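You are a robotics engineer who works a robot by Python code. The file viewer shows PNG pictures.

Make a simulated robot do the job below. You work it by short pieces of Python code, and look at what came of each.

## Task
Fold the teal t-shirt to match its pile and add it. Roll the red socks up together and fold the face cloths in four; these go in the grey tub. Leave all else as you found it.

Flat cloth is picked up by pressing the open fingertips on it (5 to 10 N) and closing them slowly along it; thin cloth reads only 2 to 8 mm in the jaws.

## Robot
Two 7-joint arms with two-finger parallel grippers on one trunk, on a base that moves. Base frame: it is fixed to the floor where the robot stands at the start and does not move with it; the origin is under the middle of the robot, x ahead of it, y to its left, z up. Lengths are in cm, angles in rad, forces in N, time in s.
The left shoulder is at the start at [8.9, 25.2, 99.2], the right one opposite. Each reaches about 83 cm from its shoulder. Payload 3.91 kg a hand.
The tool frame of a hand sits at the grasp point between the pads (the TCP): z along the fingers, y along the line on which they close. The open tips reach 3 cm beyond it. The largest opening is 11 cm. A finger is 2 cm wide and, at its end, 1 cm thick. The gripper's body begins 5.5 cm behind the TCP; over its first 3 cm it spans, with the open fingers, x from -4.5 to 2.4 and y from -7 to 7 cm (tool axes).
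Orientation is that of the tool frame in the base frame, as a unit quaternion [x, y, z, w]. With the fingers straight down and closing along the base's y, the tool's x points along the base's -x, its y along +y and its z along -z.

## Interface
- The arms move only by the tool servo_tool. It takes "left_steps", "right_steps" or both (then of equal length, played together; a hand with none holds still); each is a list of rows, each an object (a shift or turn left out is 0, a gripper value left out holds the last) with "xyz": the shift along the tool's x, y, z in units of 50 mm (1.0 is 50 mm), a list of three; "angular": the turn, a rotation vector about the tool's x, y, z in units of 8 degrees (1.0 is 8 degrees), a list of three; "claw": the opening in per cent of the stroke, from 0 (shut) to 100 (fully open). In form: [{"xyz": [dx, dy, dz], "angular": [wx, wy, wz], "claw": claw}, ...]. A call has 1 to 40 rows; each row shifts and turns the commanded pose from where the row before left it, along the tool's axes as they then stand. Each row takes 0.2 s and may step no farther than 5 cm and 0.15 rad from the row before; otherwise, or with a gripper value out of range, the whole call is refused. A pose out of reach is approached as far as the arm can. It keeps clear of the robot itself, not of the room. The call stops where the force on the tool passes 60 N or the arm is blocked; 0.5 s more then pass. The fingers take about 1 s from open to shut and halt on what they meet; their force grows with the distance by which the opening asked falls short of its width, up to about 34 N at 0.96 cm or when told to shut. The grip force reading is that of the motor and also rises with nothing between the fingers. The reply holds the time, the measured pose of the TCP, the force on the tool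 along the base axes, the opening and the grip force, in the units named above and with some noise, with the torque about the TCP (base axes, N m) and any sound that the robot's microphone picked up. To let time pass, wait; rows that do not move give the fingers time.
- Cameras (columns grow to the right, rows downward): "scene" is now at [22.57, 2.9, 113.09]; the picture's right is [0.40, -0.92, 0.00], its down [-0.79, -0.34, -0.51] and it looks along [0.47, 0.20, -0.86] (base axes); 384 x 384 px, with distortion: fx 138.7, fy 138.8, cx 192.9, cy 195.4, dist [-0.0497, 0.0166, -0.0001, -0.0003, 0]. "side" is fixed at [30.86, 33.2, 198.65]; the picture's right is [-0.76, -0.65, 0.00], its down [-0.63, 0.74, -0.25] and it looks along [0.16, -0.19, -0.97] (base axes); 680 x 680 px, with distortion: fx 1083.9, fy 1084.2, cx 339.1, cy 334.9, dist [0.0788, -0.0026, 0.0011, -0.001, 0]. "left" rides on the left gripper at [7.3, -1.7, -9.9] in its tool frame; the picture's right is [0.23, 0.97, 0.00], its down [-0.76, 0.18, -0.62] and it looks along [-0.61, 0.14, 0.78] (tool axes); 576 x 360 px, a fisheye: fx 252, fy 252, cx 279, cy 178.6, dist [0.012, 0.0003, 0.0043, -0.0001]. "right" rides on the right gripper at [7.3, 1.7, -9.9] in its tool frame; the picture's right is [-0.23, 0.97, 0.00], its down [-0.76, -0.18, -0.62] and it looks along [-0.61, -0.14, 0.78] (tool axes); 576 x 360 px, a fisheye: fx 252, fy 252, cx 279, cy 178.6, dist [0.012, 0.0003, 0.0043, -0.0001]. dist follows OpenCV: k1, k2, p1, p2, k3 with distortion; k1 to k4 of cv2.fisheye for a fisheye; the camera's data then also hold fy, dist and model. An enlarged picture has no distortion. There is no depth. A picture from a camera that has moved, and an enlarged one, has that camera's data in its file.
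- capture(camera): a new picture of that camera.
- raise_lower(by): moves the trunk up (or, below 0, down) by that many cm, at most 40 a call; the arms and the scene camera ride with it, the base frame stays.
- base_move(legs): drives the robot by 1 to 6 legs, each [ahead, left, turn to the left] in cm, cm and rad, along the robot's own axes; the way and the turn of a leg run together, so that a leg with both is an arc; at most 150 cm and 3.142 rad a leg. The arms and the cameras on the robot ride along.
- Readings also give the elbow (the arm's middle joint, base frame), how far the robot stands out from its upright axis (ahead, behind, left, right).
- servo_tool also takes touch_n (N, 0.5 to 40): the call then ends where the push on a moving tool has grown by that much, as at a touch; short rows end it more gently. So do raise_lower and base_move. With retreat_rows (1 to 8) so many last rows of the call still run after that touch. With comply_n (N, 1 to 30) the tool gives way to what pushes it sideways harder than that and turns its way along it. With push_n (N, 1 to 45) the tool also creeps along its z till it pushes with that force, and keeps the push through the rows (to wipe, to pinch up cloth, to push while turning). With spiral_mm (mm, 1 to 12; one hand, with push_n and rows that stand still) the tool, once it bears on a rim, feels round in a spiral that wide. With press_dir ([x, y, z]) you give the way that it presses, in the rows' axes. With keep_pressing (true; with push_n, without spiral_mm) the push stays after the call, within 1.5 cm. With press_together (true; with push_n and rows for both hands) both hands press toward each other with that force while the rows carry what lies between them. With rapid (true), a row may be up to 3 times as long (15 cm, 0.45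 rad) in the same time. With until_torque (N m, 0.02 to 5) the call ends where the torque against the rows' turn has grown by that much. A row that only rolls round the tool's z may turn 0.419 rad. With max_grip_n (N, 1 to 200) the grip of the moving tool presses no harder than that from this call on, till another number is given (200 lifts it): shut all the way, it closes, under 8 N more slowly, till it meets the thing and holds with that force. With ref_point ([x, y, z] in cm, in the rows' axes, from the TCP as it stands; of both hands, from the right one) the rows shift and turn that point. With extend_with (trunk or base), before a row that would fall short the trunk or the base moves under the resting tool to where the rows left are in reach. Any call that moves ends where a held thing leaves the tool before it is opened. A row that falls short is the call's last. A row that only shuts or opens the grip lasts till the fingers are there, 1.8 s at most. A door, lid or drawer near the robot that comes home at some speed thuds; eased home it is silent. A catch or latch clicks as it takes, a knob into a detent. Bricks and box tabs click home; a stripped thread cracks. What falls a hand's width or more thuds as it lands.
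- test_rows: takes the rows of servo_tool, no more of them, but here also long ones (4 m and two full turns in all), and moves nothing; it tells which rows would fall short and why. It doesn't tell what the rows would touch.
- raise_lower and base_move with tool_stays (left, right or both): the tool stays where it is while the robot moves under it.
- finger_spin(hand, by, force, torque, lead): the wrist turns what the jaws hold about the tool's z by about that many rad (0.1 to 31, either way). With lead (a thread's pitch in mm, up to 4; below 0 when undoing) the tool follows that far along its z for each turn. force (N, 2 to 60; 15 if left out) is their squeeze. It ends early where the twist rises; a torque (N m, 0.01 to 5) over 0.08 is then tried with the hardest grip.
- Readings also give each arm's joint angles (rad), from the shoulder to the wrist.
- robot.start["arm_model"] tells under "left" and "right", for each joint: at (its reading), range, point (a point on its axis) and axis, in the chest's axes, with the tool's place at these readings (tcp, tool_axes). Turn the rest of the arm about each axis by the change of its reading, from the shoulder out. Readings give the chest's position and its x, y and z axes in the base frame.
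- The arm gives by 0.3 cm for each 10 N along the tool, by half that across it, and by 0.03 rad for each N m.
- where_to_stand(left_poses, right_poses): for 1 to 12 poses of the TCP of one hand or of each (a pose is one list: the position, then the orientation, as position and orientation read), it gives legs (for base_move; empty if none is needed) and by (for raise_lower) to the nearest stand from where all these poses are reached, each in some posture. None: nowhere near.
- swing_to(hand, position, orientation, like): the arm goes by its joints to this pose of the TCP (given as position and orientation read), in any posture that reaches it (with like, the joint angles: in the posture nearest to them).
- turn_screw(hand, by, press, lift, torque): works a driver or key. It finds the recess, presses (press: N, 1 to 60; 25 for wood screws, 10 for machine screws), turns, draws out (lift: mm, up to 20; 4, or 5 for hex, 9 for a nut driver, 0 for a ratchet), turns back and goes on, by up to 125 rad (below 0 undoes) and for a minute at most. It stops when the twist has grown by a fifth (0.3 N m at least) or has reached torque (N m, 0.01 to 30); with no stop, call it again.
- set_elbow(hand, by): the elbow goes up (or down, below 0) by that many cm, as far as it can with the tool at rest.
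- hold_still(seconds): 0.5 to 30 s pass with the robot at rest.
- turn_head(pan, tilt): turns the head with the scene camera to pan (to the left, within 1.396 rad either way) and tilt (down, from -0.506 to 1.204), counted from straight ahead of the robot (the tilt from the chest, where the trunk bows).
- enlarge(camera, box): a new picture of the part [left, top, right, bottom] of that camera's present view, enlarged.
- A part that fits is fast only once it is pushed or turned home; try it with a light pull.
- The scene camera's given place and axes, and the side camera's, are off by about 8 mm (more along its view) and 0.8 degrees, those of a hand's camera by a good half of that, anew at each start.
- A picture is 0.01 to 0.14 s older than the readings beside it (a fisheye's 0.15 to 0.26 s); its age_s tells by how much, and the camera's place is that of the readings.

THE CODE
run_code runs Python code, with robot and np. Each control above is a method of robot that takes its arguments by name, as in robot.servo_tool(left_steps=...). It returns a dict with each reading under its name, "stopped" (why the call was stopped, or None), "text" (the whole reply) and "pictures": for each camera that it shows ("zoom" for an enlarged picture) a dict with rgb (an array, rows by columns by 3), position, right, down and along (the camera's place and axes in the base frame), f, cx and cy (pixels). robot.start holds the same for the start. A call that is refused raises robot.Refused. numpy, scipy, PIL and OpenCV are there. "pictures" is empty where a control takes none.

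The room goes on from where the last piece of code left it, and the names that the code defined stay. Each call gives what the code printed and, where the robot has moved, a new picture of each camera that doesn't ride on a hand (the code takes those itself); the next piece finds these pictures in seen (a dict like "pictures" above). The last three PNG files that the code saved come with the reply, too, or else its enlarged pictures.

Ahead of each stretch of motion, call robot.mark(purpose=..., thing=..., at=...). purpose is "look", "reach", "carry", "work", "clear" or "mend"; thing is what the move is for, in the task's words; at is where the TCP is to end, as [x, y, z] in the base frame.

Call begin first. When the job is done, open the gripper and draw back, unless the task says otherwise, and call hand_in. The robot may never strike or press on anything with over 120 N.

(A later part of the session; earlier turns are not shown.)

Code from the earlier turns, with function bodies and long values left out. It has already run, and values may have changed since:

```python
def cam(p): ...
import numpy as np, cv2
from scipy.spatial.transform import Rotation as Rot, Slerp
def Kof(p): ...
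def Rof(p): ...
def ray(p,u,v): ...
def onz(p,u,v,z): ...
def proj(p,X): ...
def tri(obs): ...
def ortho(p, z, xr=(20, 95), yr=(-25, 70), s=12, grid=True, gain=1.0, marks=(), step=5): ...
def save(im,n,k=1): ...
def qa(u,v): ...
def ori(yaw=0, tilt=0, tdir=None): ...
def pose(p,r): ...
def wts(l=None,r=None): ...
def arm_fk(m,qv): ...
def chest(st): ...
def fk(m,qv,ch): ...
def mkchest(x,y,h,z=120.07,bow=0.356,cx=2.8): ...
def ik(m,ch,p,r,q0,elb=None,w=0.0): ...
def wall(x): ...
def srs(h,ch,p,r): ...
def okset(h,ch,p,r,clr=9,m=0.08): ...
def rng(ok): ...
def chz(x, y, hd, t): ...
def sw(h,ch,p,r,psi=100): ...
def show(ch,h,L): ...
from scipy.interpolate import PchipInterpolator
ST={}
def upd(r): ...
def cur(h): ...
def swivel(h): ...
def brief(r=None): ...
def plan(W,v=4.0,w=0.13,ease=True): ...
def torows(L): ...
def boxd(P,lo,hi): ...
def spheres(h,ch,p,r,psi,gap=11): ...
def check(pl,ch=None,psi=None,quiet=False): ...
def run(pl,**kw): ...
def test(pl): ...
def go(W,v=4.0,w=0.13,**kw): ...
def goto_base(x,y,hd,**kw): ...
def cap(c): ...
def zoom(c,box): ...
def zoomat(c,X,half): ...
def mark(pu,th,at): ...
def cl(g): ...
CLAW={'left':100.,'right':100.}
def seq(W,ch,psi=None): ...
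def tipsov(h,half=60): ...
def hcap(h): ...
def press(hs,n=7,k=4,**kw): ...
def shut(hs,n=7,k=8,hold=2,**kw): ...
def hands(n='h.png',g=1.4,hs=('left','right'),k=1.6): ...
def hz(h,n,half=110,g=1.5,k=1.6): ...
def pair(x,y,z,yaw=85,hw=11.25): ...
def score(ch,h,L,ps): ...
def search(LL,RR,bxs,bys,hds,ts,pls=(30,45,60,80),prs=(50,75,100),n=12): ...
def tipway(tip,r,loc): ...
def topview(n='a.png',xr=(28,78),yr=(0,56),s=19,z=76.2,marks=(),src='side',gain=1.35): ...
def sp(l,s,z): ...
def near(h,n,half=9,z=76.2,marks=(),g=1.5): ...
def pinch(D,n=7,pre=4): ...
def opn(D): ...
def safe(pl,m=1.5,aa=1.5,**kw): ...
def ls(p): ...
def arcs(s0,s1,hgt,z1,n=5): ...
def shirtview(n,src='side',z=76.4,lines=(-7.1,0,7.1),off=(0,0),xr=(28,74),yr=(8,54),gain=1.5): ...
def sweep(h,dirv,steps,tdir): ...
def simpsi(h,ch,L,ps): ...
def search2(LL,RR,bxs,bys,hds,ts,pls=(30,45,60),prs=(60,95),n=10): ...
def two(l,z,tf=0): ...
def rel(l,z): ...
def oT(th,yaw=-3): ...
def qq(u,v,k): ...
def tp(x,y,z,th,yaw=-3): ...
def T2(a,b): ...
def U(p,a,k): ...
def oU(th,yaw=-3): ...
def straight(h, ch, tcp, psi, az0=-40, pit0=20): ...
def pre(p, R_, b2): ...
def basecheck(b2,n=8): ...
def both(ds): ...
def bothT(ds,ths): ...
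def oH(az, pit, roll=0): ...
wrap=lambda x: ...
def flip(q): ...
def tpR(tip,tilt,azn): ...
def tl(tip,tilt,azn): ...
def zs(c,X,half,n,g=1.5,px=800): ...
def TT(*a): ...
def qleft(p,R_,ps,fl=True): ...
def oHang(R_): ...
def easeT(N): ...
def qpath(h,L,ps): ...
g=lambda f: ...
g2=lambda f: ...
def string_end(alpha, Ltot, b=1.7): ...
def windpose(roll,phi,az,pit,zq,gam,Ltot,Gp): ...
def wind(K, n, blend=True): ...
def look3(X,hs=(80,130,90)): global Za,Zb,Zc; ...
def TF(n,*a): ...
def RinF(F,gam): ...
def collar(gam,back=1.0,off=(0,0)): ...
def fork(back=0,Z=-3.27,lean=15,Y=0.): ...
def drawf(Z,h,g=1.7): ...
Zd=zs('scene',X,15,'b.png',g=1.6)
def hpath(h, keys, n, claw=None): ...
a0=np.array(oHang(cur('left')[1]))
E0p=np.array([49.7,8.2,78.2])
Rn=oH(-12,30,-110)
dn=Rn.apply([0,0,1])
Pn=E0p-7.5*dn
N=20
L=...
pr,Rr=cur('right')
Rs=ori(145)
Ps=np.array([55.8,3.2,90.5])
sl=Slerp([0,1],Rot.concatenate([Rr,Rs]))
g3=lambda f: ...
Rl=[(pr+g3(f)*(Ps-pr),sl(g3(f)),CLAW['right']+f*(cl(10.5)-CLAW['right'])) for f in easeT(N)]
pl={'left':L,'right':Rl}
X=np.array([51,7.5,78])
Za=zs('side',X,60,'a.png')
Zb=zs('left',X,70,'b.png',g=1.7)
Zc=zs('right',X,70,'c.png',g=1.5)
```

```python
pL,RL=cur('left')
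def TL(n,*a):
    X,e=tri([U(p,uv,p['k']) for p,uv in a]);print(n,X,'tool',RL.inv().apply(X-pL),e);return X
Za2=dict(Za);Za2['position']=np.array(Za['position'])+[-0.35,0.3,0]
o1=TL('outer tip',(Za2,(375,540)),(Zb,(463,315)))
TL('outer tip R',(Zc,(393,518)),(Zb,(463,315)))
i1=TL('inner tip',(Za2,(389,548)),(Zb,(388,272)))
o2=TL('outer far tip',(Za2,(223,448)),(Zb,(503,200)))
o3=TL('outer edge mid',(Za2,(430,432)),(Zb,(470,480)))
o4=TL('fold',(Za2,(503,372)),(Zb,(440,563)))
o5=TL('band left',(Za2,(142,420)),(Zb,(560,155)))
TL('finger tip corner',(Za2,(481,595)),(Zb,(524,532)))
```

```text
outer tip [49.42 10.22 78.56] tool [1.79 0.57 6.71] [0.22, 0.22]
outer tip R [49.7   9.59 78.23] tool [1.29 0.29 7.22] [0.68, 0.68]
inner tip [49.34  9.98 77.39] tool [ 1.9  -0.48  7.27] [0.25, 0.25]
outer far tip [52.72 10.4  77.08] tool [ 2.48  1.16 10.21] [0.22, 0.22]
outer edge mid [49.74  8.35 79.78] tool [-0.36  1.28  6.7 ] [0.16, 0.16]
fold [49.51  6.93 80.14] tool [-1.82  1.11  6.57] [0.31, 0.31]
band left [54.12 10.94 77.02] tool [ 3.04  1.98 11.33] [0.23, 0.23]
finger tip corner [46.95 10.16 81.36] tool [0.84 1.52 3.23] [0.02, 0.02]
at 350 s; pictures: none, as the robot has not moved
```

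```python
def Lp(x,y,z): return pL+RL.apply([x,y,z])
print(Lp(1.9,-1.85,8.1),Lp(2.4+.9,-5.9+.45,4.8-5.5),Lp(8.8+.9,-3.2+.45,4.8-9))
W={'left':[(Lp(0.8,0.45,3),None,cl(2.6)),(Lp(0.8,0.5,4.7),None,cl(2.6)),(Lp(0.9,1.2,6.1),None,cl(2.2))]}
pl=plan(W,v=[1.5,1.0,0.6])
if safe(pl,m=-1):
    mark('mend','red socks',W['left'][-1][0]); run(pl)
Za=zs('side',X,60,'a.png');Zb=zs('left',X,85,'b.png',g=1.7);Zc=zs('right',X,70,'c.png',g=1.5)
```

```text
[49.32  9.5  75.86] [39.99 11.52 76.91] [38.6  18.9  78.95]
left rows 8 margin (np.float64(0.66), 7, array([ 0.88,  0.26, -1.73,  1.59, -0.43, -1.03,  0.38])) out of reach [] {'table': (1.3, 'body', 7)}
arm-arm (np.float64(10.5), 'body', 'body', 8)
l [49.19  9.58 79.67] z [ 0.85 -0.17 -0.5 ] F [ 0.   0.4 -0.2] gap 2.35 grip 0.1 E [ 25.39  40.21 101.3 ] sw 70 q [ 0.95  0.24 -1.82  1.59 -0.4  -1.06  0.47]
r [55.83  3.23 90.5 ] z [ 0. -0. -1.] F [-0.1  0.2  0.2] gap 10.34 grip 0.0 E [ 48.9  -21.79 126.11] sw 120 q [ 1.82  0.38 -2.18  1.62  1.63 -0.99 -1.11]
  > left joints allow a turn about the tool's z of: [4.189, -2.793]
  > stops so far: 2
at 353 s; pictures: scene, side, a.png, b.png, c.png
```

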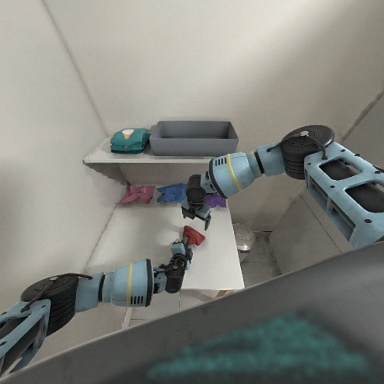

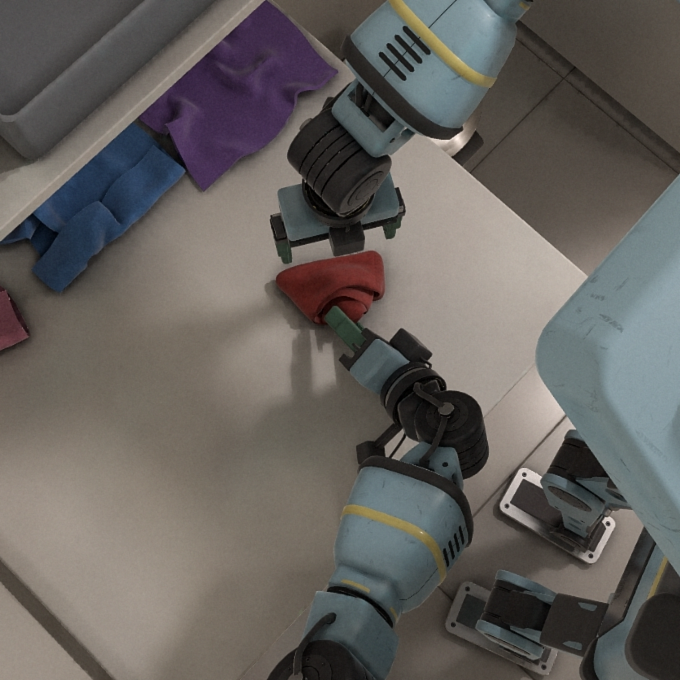

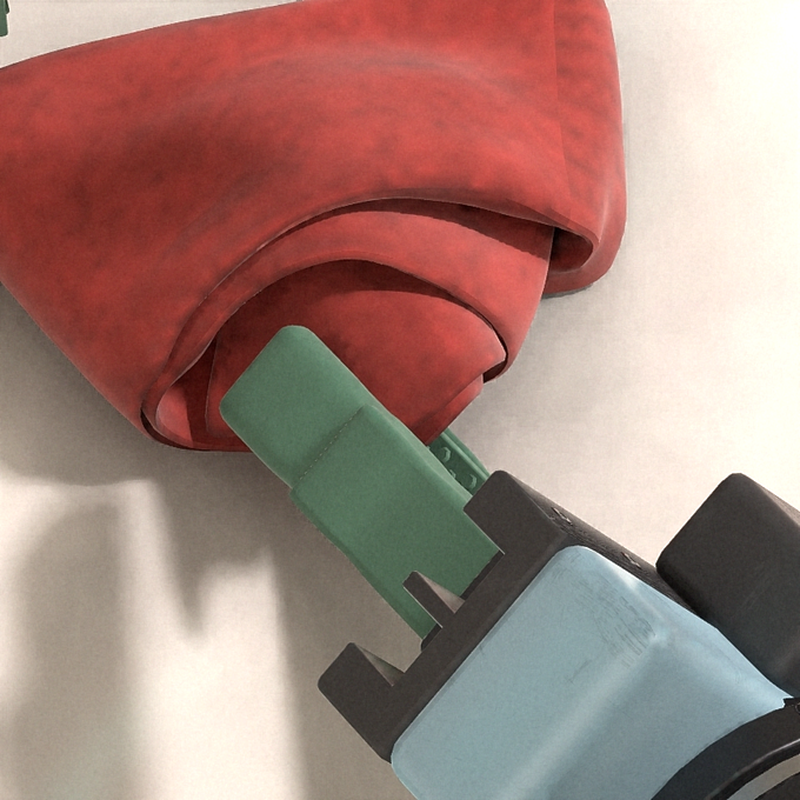

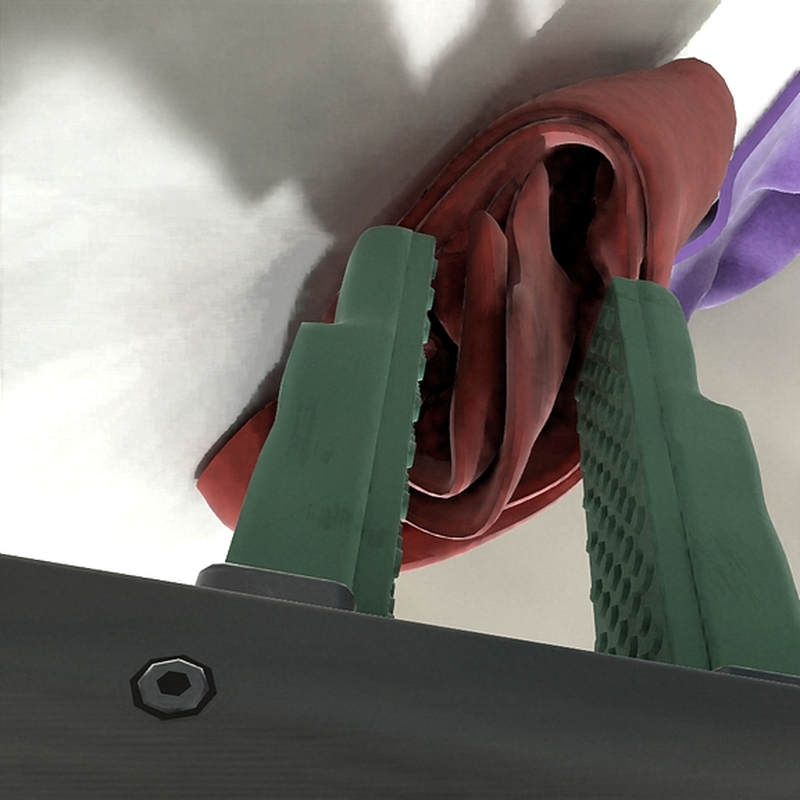

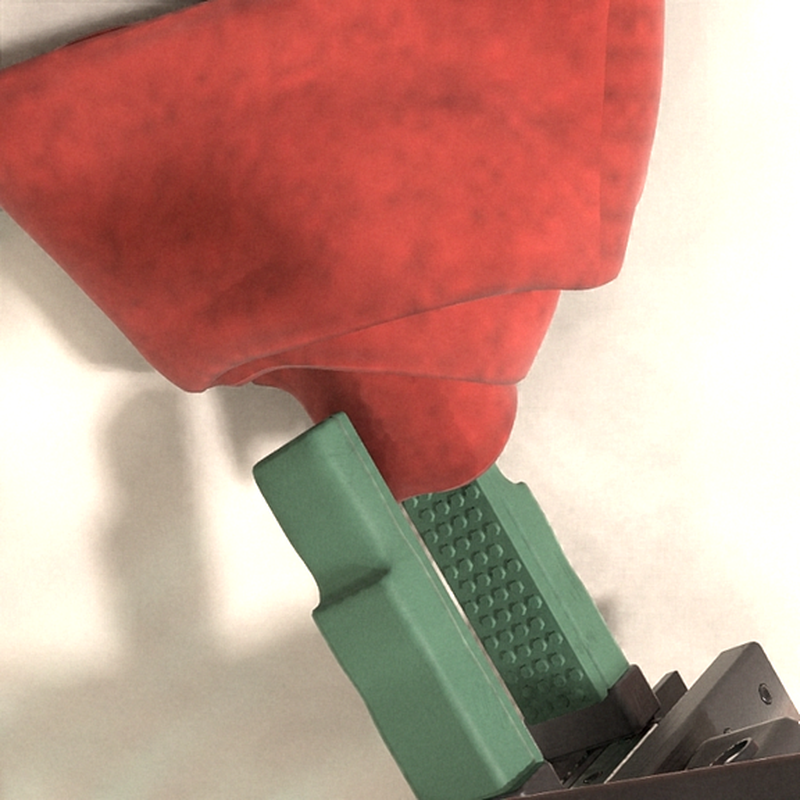

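```python
r=upd(robot.servo_tool(left_steps=[{'claw':0.},{}],max_grip_n=200));CLAW['left']=0.
F7=oH(-35,28);Rs=RinF(F7,0);zR=Rs.apply([0,0,1]);tipS=np.array([52.6,6.15,77.0]);PS7=tipS-3*zR
W={'right':[(PS7-7*zR+[0,0,0.5],Rs,100.),(PS7,Rs,100.)]}
pl=plan(W,v=[2.5,1.8])
if safe(pl,aa=1):
    mark('mend','red socks',PS7); run(pl)
Za=zs('side',X,70,'a.png');Zb=zs('left',X,120,'b.png',g=1.7);Zd=zs('scene',X,20,'c.png',g=1.6)
```

```text
right rows 9 margin (np.float64(0.35), 0, array([ 1.84,  0.37, -2.21,  1.62,  1.66, -0.97, -1.11])) out of reach [] {'shelf': (3.5, 'wrist', 4)}
arm-arm (np.float64(7.3), 'body', 'body', 9)
l [49.19  9.6  79.67] z [ 0.85 -0.18 -0.5 ] F [-0.3  0.4 -0.5] gap 0.35 grip 34.4 E [ 25.3   40.2  101.31] sw 70 q [ 0.95  0.25 -1.82  1.59 -0.4  -1.06  0.46]
r [53.74  5.32 79.62] z [-0.38  0.27 -0.88] F [-0.3  0.2  0.2] gap 10.94 grip 0.0 E [ 46.91 -21.3  113.4 ] sw 105 q [ 1.4   0.36 -1.95  1.14  2.04 -1.   -1.75]
  > right joints allow a turn about the tool's z of: [5.061, -1.222]
  > stops so far: 2
at 356 s; pictures: scene, side, a.png, b.png, c.png
```

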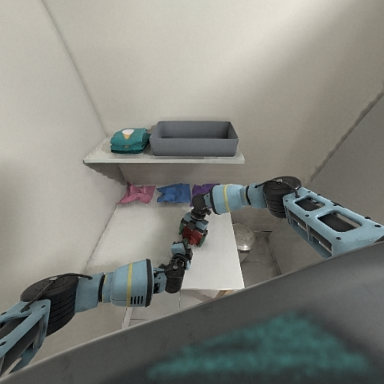

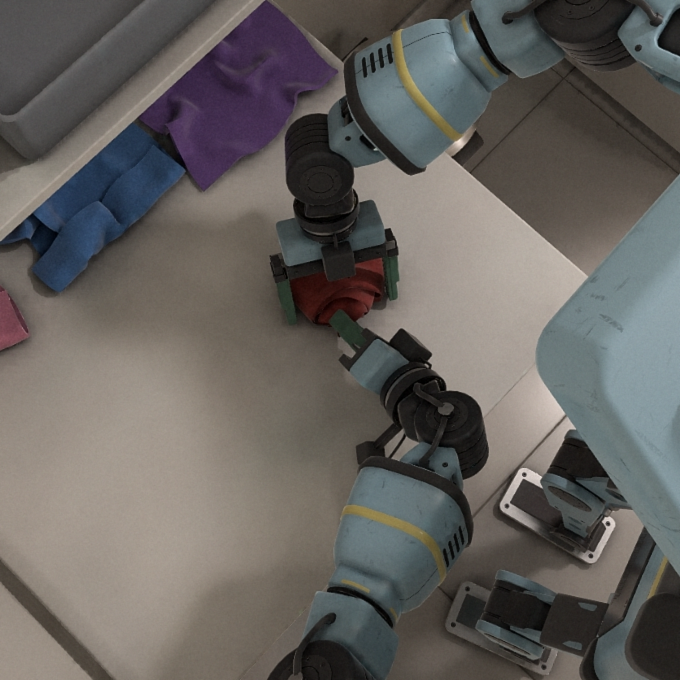

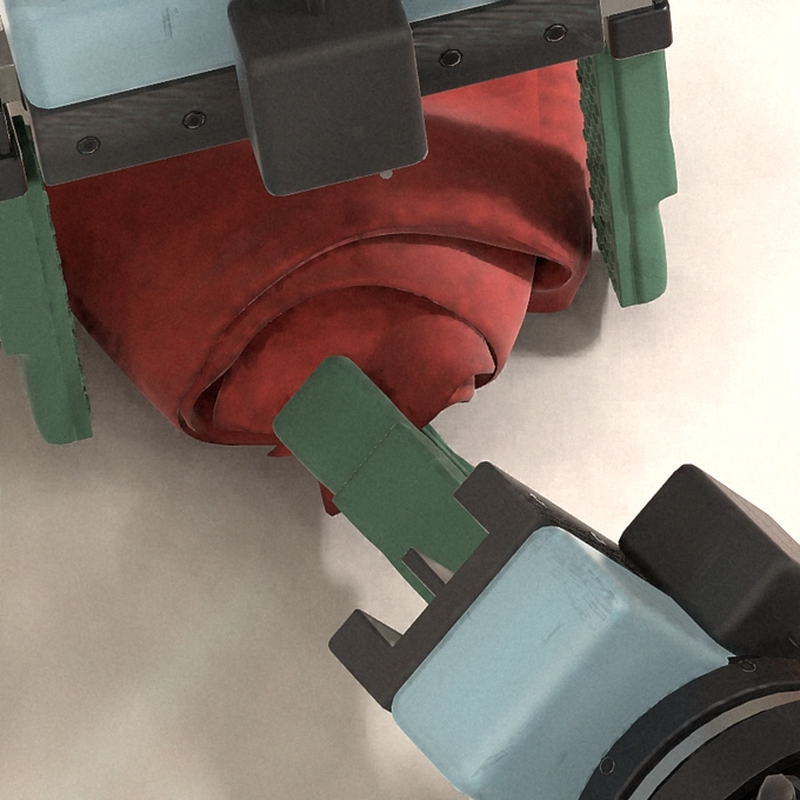

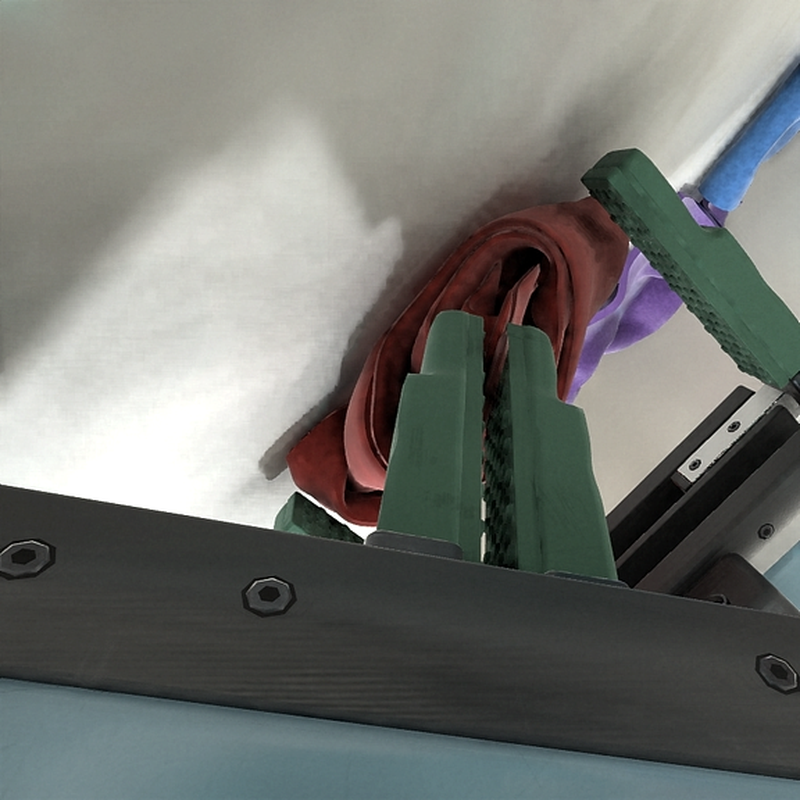

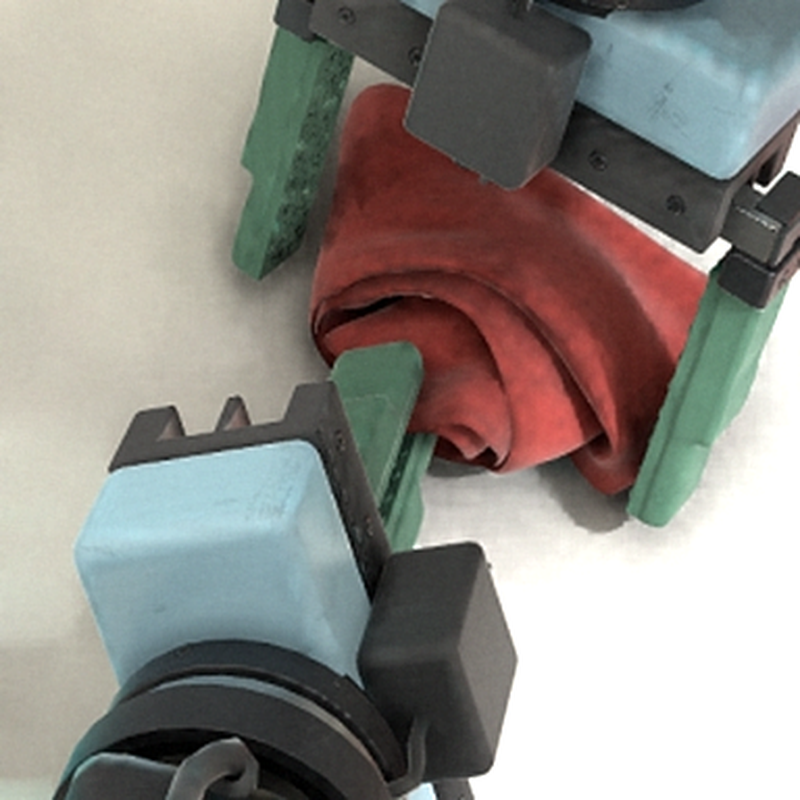

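```python
vv=np.array([0.819,-0.574,0]);uu=np.array([0.574,0.819,0])
pL,RL=cur('left');tipL=pL+RL.apply([0,0,3]);print(tipL,tipL@vv,tipL@uu,tipS@vv,tipS@uu)
R1=oH(-22,28,-115);tip1=tipL+1.8*vv-1.2*uu+[0,0,0.7]
W={'left':[(tip1-R1.apply([0,0,3]),R1,None)],'right':[(PS7+1.0*vv,Rs,cl(6.6))]}
pl=plan(W,v=0.45,w=0.04)
if safe(pl,m=-1,aa=0.5):
    mark('mend','red socks',W['left'][-1][0]); run(pl)
X=np.array([53,6,79])
Za=zs('side',X,70,'a.png');Zb=zs('left',X,120,'b.png',g=1.7);Zd=zs('scene',X,20,'c.png',g=1.6)
```

```text
[51.73  9.07 78.17] 37.16192789323305 37.12807597932729 39.5493 35.22925
left rows 6 margin (np.float64(0.65), 0, array([ 0.94,  0.25, -1.81,  1.59, -0.4 , -1.06,  0.45])) out of reach [] {'table': (1.4, 'body', 0)}
right rows 6 margin (np.float64(0.62), 0, array([ 1.39,  0.36, -1.94,  1.14,  2.03, -1.  , -1.74])) out of reach [] {}
arm-arm (np.float64(7.3), 'body', 'body', 1)
l [50.1   8.14 80.26] z [ 0.82 -0.33 -0.47] F [ 0.2  0.4 -0.7] gap 0.35 grip 33.8 E [ 25.69  41.1  102.11] sw 75 q [ 0.98  0.27 -1.82  1.57 -0.44 -0.85  0.51]
r [54.62  4.79 79.7 ] z [-0.38  0.27 -0.88] F [-0.7  0.   0. ] gap 6.64 grip 0.1 E [ 46.79 -21.3  113.31] sw 105 q [ 1.39  0.36 -1.93  1.11  2.05 -1.03 -1.77]
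  > left joints allow a turn about the tool's z of: [4.189, -2.967]
  > right joints allow a turn about the tool's z of: [5.061, -1.222]
  > stops so far: 2
at 360 s; pictures: scene, side, a.png, b.png, c.png
```

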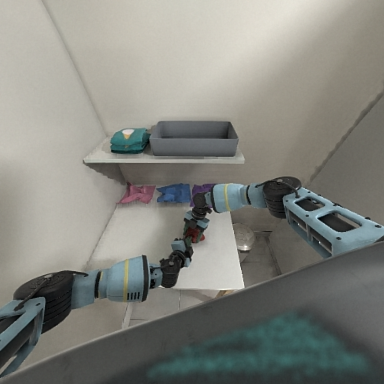

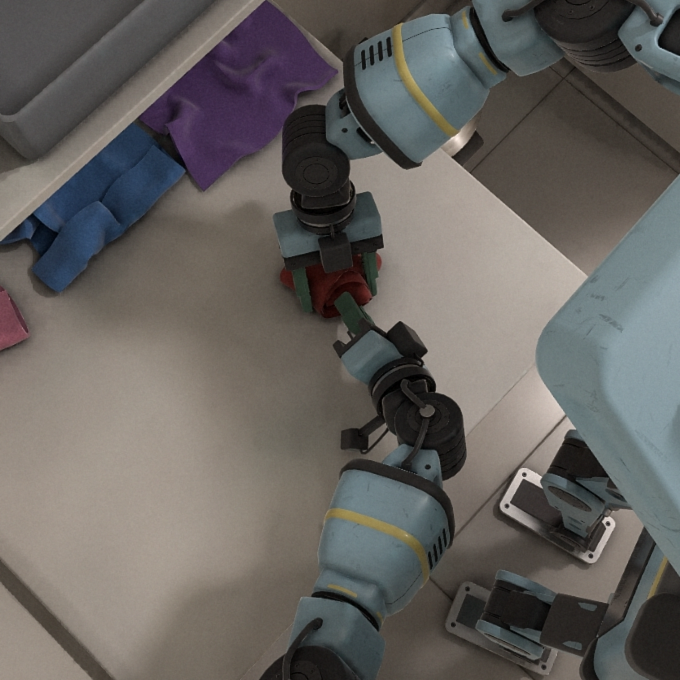

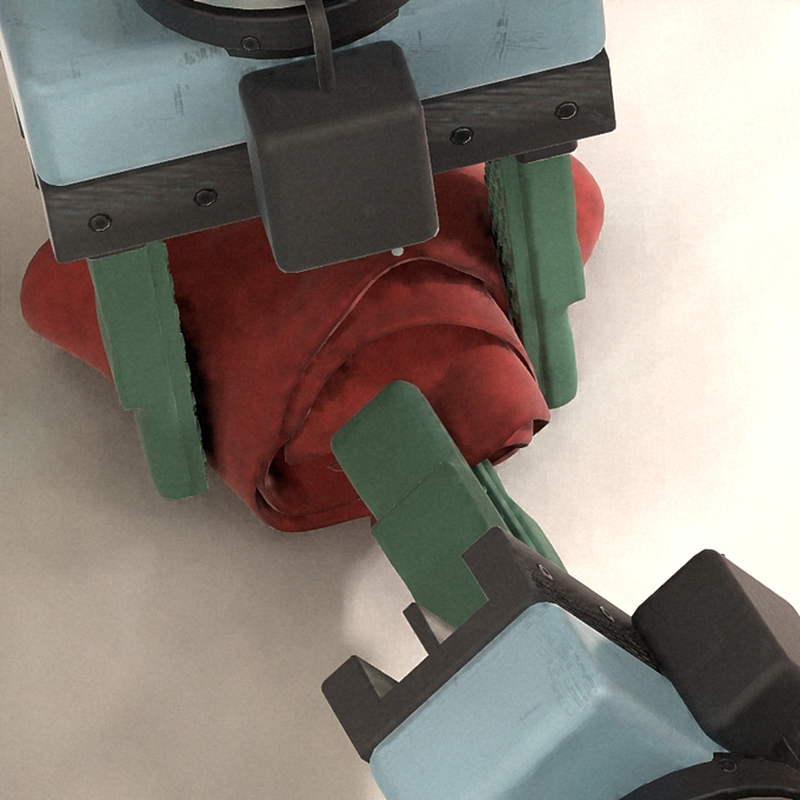

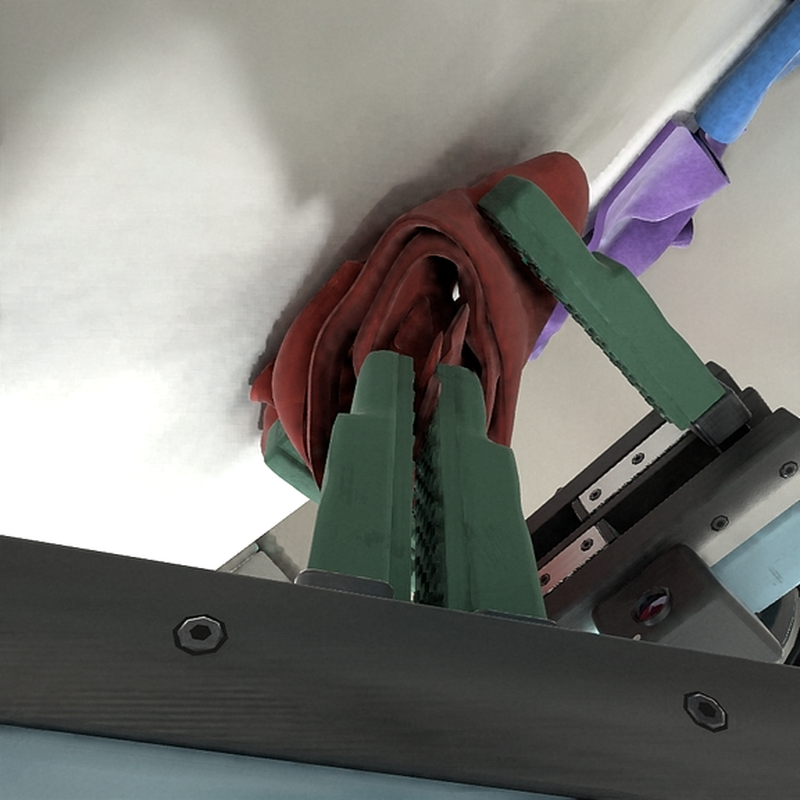

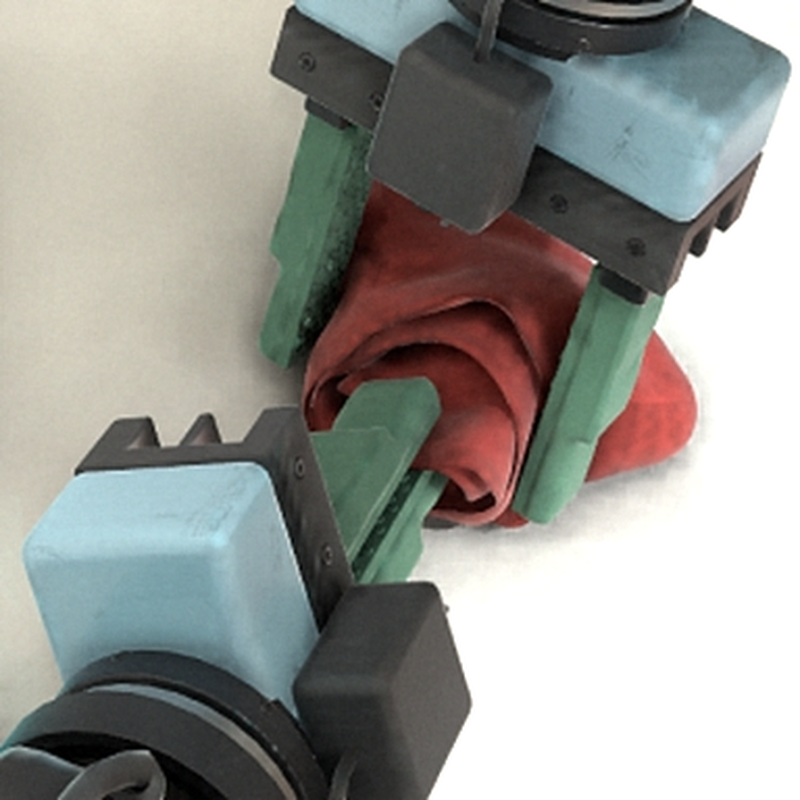

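```python
tip2=tip1+1.9*vv-0.4*uu+[0,0,1.0]
def twist(tipA,tipB,A,B,n):
    L=[]
    for f in easeT(n):
        R_=oH(*(np.array(A,float)+f*(np.array(B,float)-np.array(A,float))));L.append((tipA+f*(tipB-tipA)-R_.apply([0,0,3]),R_,CLAW['left']))
    L[0]=(*cur('left'),CLAW['left']);return L
def rlin(p1,R1_,c1,n):
    p0,R0r=cur('right');sl=Slerp([0,1],Rot.concatenate([R0r,R1_]))
    return [(p0+f*(p1-p0),sl(f),CLAW['right']+f*(c1-CLAW['right'])) for f in easeT(n)]
n=14
pl={'left':twist(tip1,tip2,(-22,28,-115),(-35,26,-215),n),'right':rlin(cur('right')[0]+[0,0,0.7],Rs,cl(6.0),n)}
if safe(pl,m=-1,aa=0.5): run(pl)
Za=zs('side',X,70,'a.png');Zb=zs('left',X,120,'b.png',g=1.7);Zd=zs('scene',X,20,'c.png',g=1.6)
```

```text
left rows 14 margin (np.float64(0.67), 1, array([ 0.99,  0.26, -1.84,  1.57, -0.44, -0.86,  0.59])) out of reach [] {'table': (-0.3, 'cam', 7)}
right rows 14 margin (np.float64(0.63), 0, array([ 1.39,  0.36, -1.93,  1.11,  2.04, -1.03, -1.77])) out of reach [] {}
arm-arm (np.float64(6.1), 'body', 'body', 14)
l [51.68  7.19 81.15] z [ 0.74 -0.51 -0.44] F [ 0.2  1.7 -1.1] gap 0.35 grip 33.8 E [18.08 39.8  96.4 ] sw 45 q [ 0.64  0.28 -1.26  1.52 -0.17 -0.43  1.41]
r [54.54  4.75 80.42] z [-0.39  0.27 -0.88] F [-0.5 -1.2  0.9] gap 5.86 grip 0.7 E [ 47.11 -21.61 113.89] sw 105 q [ 1.42  0.37 -1.95  1.13  2.07 -1.03 -1.77]
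  > left joints allow a turn about the tool's z of: [5.934, -1.92]
  > right joints allow a turn about the tool's z of: [5.061, -1.222]
  > stops so far: 2
at 365 s; pictures: scene, side, a.png, b.png, c.png
```

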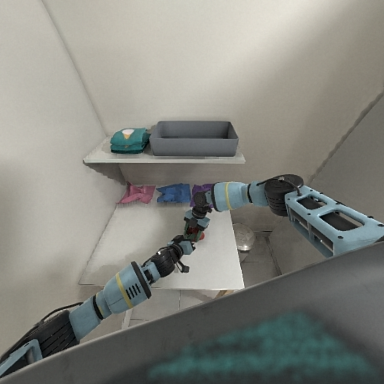

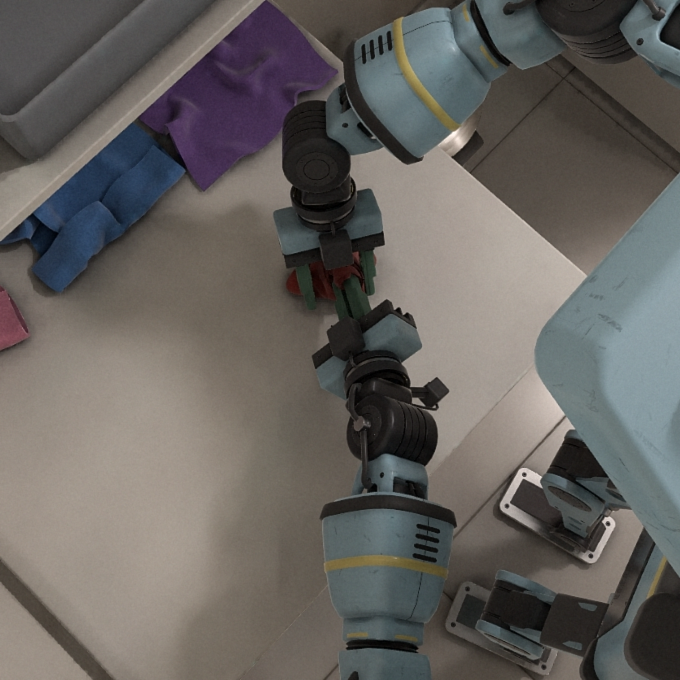

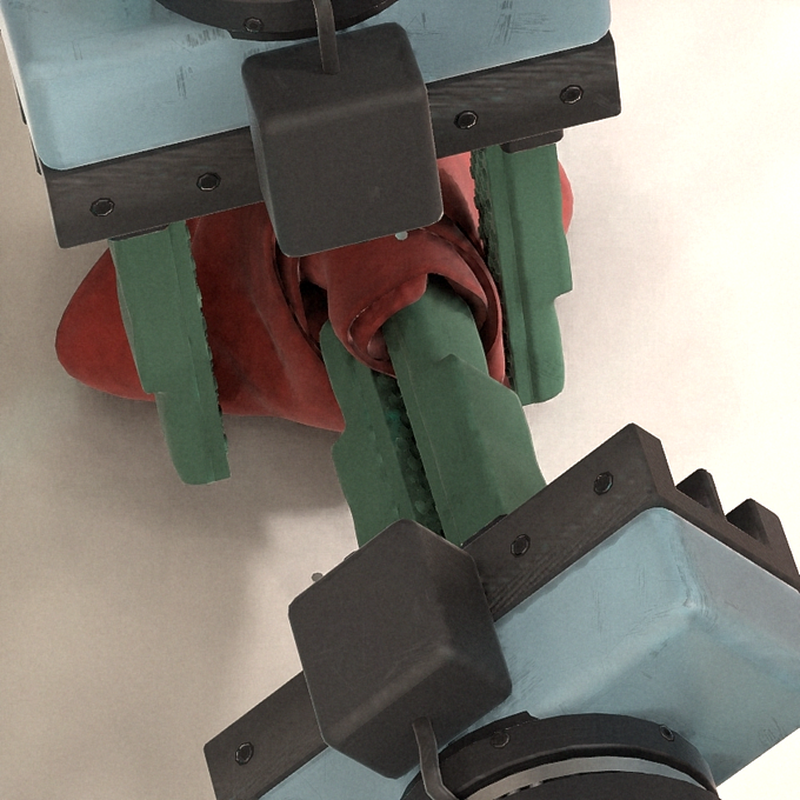

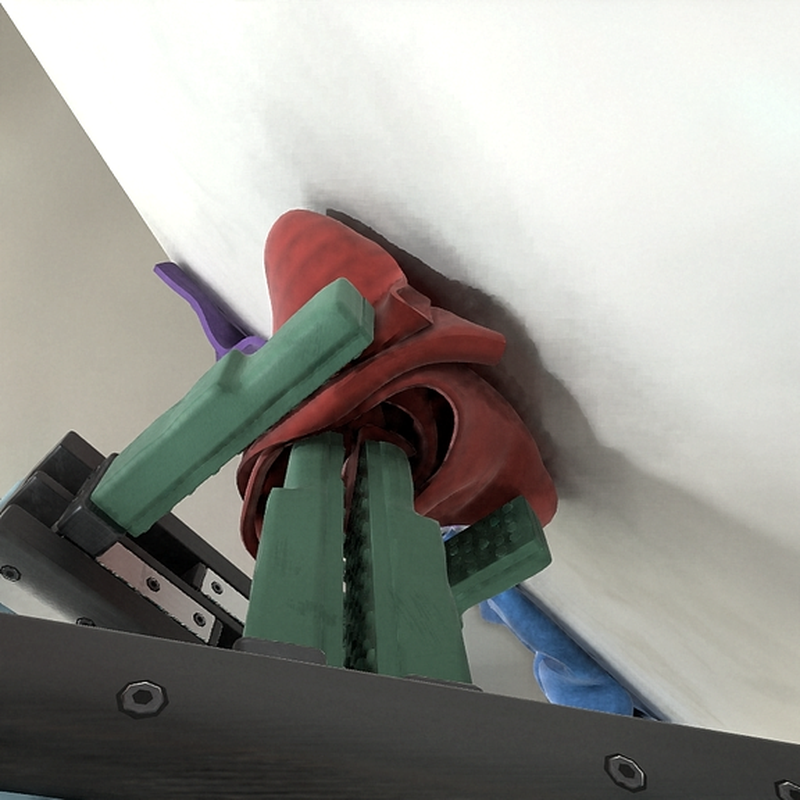

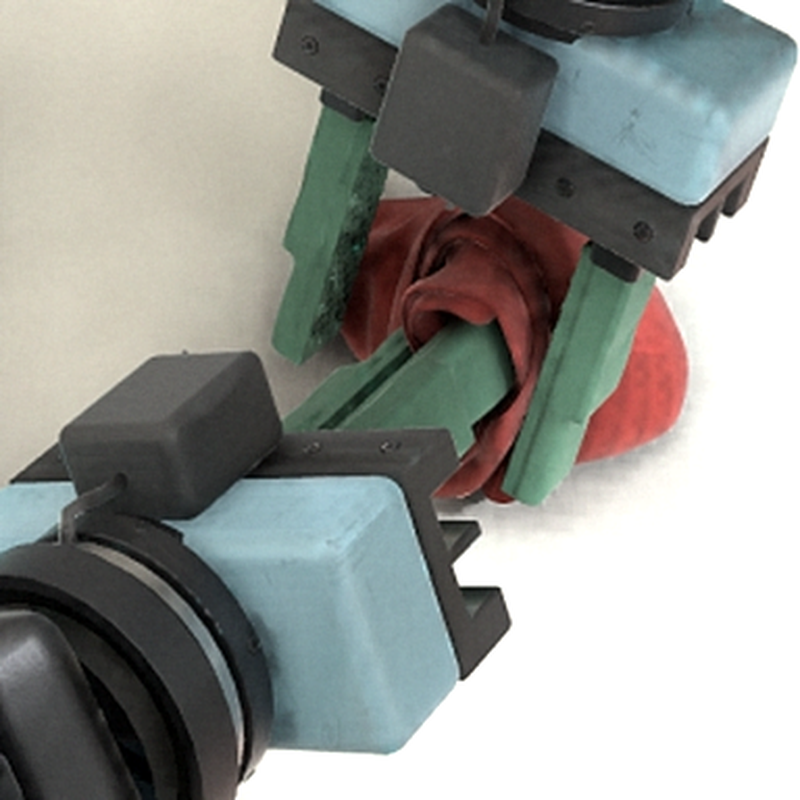

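```python
pr,Rr=cur('right');zR=Rr.apply([0,0,1]);pl_,_=cur('left')
W={'right':[(pr-0.5*zR,None,cl(9.5)),(pr-7*zR,None,cl(9)),((62,-10,92),ori(125,8,145),cl(5))]}
pl=plan(W,v=[0.5,2.5,3.5])
if safe(pl,m=0,aa=0.5):
    mark('mend','red socks',(62,-10,92)); run(pl)
    L=hpath('left',[(0,pl_,(-35,26,-215)),(0.45,(55,5,92),(-48,18,-155)),(1,(58,4,106),(-60,5,-90))],18)
    for ps in(45,65,85): print(ps,qpath('left',L,ps)[[6,12,18]][:,4:].round(2).tolist())
    pl={'left':L}
    if safe(pl,m=0):
        mark('mend','red socks',(58,4,106)); run(pl)
X=np.array([59,2,93])
Za=zs('side',X,110,'a.png');Zc=zs('right',X,150,'b.png',g=1.5);Zd=zs('scene',X,45,'c.png',g=1.5)
```

```text
right rows 10 margin (np.float64(0.63), 0, array([ 1.41,  0.37, -1.93,  1.13,  2.05, -1.03, -1.77])) out of reach [] {'shelf': (1.0, 'wrist', 10), 'tub': (4.1, 'wrist', 10)}
arm-arm (np.float64(6.1), 'body', 'body', 0)
l [51.65  7.14 81.16] z [ 0.74 -0.51 -0.44] F [ 0.2  0.2 -0.3] gap 0.35 grip 34.1 E [18.08 39.8  96.4 ] sw 45 q [ 0.64  0.28 -1.26  1.52 -0.17 -0.43  1.41]
r [ 62.03 -10.01  92.02] z [-0.12  0.08 -0.99] F [-0.3  0.2  0.5] gap 5.05 grip 0.1 E [ 46.49 -32.11 125.4 ] sw 115 q [ 1.8   0.7  -2.13  1.49  1.84 -1.07 -1.29]
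  > right joints allow a turn about the tool's z of: [4.363, -1.745]
  > stops so far: 2
max step 0.159 1.6
45 [[0.39, -0.38, 0.07, 20.22, 40.2, 97.66], [0.96, -0.4, -1.21, 23.05, 40.51, 99.63], [1.4, -0.43, -2.2, 25.84, 40.49, 101.93]]
65 [[-0.08, -0.34, 0.82, 24.88, 43.04, 102.36], [0.56, -0.21, -0.55, 26.91, 43.86, 104.91], [1.55, -0.17, -2.11, 28.83, 44.14, 107.51]]
85 [[-0.49, -0.41, 1.51, 29.45, 43.53, 107.9], [-0.57, -0.21, 0.83, 30.68, 44.85, 111.14], [-1.63, -0.1, 1.29, 31.72, 45.45, 114.09]]
left rows 18 margin (np.float64(0.64), 17, array([ 0.89,  0.24, -1.  ,  1.62,  1.36, -0.43, -2.11])) out of reach [] {'table': (2.2, 'cam', 0)}
arm-arm (np.float64(15.6), 'body', 'wrist', 16)
Traceback (most recent call last):
  File "code150", line 10, in <module>
    mark('mend','red socks',(58,4,106)); run(pl)
                                         ~~~^^^^
Refused: row 2 steps farther than a row can; nothing moved
at 368 s; pictures: scene, side
```

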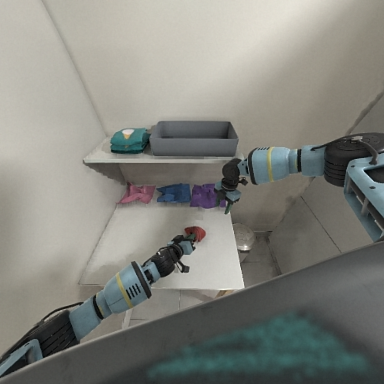

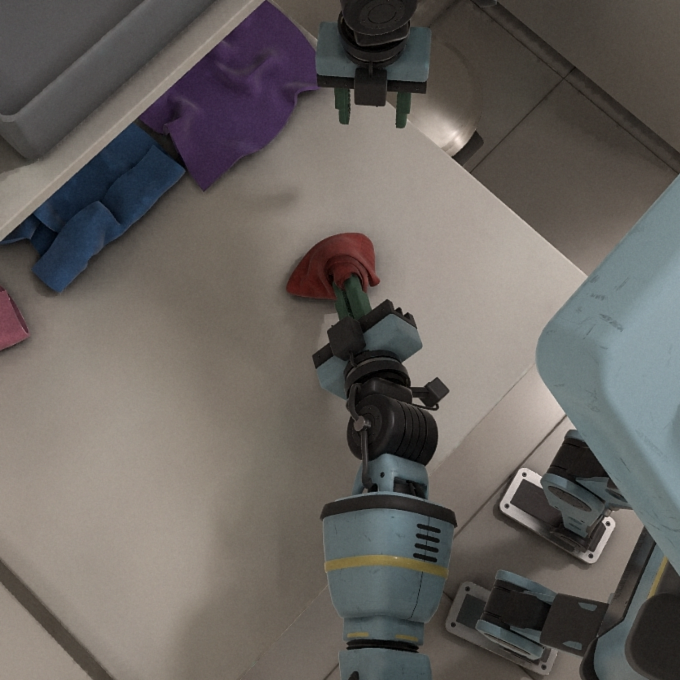

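```python
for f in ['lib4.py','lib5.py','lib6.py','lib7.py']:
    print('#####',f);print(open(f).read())
look3(np.array([55,5,77.]))
```

```text
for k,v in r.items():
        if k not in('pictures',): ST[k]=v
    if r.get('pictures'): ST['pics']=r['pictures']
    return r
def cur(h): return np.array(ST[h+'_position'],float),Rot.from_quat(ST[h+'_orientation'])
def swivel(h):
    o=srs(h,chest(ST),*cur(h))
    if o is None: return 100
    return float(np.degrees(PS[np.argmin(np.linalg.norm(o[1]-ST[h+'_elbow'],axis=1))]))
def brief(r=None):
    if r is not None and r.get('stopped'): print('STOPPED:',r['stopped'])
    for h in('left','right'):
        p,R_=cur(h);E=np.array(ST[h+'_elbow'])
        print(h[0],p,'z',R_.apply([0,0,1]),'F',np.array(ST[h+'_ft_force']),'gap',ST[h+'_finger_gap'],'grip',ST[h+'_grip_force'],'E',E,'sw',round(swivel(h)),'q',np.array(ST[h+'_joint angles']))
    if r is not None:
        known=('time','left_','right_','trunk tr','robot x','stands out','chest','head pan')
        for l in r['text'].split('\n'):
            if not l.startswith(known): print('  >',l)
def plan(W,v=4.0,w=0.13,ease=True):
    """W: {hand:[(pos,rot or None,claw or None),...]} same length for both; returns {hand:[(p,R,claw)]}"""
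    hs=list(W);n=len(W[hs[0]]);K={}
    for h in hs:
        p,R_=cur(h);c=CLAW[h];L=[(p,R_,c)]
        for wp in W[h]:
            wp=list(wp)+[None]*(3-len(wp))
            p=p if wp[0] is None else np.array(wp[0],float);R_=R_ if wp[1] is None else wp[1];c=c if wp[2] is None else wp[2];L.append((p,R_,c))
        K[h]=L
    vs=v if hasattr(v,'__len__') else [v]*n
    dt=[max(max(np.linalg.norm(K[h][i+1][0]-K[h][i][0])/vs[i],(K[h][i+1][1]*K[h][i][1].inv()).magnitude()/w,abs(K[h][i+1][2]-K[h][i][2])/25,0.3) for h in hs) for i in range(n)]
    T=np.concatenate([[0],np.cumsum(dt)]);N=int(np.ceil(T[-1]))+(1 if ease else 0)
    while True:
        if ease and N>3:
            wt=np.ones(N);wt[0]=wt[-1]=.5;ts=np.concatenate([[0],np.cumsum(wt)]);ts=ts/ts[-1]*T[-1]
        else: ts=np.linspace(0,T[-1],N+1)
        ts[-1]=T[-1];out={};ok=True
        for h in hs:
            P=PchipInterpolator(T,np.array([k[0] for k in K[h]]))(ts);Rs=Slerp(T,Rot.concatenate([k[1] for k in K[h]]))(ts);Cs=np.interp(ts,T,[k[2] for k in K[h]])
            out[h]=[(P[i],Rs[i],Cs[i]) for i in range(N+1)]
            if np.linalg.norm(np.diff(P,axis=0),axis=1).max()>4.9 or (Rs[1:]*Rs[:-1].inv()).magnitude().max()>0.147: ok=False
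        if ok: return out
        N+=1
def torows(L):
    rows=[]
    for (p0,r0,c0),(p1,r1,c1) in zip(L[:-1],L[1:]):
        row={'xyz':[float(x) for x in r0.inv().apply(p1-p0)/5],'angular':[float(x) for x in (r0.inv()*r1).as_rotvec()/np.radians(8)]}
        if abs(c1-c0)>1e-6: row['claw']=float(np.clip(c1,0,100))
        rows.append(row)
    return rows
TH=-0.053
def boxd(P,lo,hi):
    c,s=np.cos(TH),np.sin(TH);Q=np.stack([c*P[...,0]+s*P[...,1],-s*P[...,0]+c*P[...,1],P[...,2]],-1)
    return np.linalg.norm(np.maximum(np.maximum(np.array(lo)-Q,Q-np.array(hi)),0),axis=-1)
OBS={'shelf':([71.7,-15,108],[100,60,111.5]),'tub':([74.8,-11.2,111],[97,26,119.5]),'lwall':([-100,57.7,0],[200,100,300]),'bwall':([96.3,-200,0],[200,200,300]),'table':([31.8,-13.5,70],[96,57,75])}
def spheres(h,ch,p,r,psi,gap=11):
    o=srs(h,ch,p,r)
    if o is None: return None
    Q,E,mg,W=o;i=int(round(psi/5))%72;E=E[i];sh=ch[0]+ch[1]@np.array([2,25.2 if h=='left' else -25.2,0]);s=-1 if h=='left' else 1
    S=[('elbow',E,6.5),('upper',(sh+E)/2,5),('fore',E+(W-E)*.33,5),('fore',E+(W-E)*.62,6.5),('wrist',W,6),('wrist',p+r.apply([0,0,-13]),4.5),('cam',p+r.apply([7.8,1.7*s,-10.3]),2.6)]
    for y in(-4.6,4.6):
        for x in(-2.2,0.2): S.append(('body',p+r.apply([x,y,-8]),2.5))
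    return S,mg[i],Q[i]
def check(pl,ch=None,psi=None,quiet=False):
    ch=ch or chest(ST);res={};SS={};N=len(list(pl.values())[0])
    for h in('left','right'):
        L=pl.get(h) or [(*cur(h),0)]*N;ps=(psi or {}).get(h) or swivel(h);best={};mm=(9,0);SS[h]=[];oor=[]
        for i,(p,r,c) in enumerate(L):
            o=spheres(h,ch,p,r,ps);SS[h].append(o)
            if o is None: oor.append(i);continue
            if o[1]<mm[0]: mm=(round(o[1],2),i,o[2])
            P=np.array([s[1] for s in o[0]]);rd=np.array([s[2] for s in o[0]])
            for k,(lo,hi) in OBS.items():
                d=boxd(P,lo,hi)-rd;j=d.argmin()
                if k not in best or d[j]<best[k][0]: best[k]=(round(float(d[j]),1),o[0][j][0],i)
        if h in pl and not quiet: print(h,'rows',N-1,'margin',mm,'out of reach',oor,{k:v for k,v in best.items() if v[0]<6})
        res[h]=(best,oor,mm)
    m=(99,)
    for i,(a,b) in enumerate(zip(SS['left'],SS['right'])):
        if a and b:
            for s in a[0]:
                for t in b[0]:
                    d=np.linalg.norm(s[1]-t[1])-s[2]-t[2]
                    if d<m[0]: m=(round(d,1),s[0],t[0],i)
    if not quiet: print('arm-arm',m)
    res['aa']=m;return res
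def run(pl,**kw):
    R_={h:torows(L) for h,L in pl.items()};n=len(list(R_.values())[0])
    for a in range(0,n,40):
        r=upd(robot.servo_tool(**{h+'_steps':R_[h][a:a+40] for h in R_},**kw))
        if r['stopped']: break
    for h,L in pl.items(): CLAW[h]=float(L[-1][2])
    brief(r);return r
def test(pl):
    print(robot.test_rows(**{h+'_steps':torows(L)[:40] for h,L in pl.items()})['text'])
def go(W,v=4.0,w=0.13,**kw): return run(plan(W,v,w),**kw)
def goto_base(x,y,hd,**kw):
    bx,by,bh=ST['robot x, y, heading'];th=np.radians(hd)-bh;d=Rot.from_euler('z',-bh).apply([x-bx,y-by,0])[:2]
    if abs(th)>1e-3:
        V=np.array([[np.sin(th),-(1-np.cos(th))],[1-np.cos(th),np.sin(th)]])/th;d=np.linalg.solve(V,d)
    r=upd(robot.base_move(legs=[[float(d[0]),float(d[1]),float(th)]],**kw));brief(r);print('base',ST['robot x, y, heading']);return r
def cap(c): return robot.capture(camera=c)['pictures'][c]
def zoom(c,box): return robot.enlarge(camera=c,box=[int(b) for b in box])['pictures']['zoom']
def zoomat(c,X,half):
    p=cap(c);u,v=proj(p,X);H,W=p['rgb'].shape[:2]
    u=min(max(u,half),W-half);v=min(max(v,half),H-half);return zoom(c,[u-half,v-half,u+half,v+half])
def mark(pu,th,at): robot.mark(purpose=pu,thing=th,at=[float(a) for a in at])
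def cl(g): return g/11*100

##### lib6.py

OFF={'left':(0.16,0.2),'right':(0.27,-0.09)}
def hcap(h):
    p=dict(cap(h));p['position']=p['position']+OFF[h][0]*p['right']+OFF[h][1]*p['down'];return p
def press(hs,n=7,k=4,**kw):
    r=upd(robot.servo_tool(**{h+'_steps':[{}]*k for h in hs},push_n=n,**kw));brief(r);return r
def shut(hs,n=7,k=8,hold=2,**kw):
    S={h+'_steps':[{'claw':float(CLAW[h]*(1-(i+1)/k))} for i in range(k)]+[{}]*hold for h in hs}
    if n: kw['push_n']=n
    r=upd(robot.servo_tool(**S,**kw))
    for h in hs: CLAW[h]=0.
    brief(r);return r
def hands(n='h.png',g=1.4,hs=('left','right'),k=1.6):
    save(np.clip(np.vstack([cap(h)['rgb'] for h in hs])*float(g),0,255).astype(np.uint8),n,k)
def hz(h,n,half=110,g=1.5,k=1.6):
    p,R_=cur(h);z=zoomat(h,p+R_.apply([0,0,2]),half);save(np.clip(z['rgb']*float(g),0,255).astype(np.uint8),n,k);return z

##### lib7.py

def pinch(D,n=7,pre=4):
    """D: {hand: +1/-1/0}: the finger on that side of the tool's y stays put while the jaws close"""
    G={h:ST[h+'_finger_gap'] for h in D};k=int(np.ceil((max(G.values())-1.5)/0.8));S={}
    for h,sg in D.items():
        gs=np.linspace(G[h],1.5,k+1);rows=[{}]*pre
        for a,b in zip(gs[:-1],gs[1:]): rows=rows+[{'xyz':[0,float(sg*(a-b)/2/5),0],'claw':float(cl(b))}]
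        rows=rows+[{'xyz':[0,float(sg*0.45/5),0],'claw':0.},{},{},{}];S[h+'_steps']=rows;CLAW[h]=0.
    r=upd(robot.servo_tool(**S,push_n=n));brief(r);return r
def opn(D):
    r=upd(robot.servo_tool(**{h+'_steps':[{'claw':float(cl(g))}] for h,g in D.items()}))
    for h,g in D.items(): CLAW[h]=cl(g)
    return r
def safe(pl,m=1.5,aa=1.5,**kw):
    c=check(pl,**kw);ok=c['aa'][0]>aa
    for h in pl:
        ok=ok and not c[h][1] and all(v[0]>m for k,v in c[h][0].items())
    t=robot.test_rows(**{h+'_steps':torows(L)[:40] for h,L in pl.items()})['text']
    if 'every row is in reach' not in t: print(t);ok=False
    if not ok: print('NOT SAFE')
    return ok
at 368 s; pictures: a.png, b.png, c.png
```

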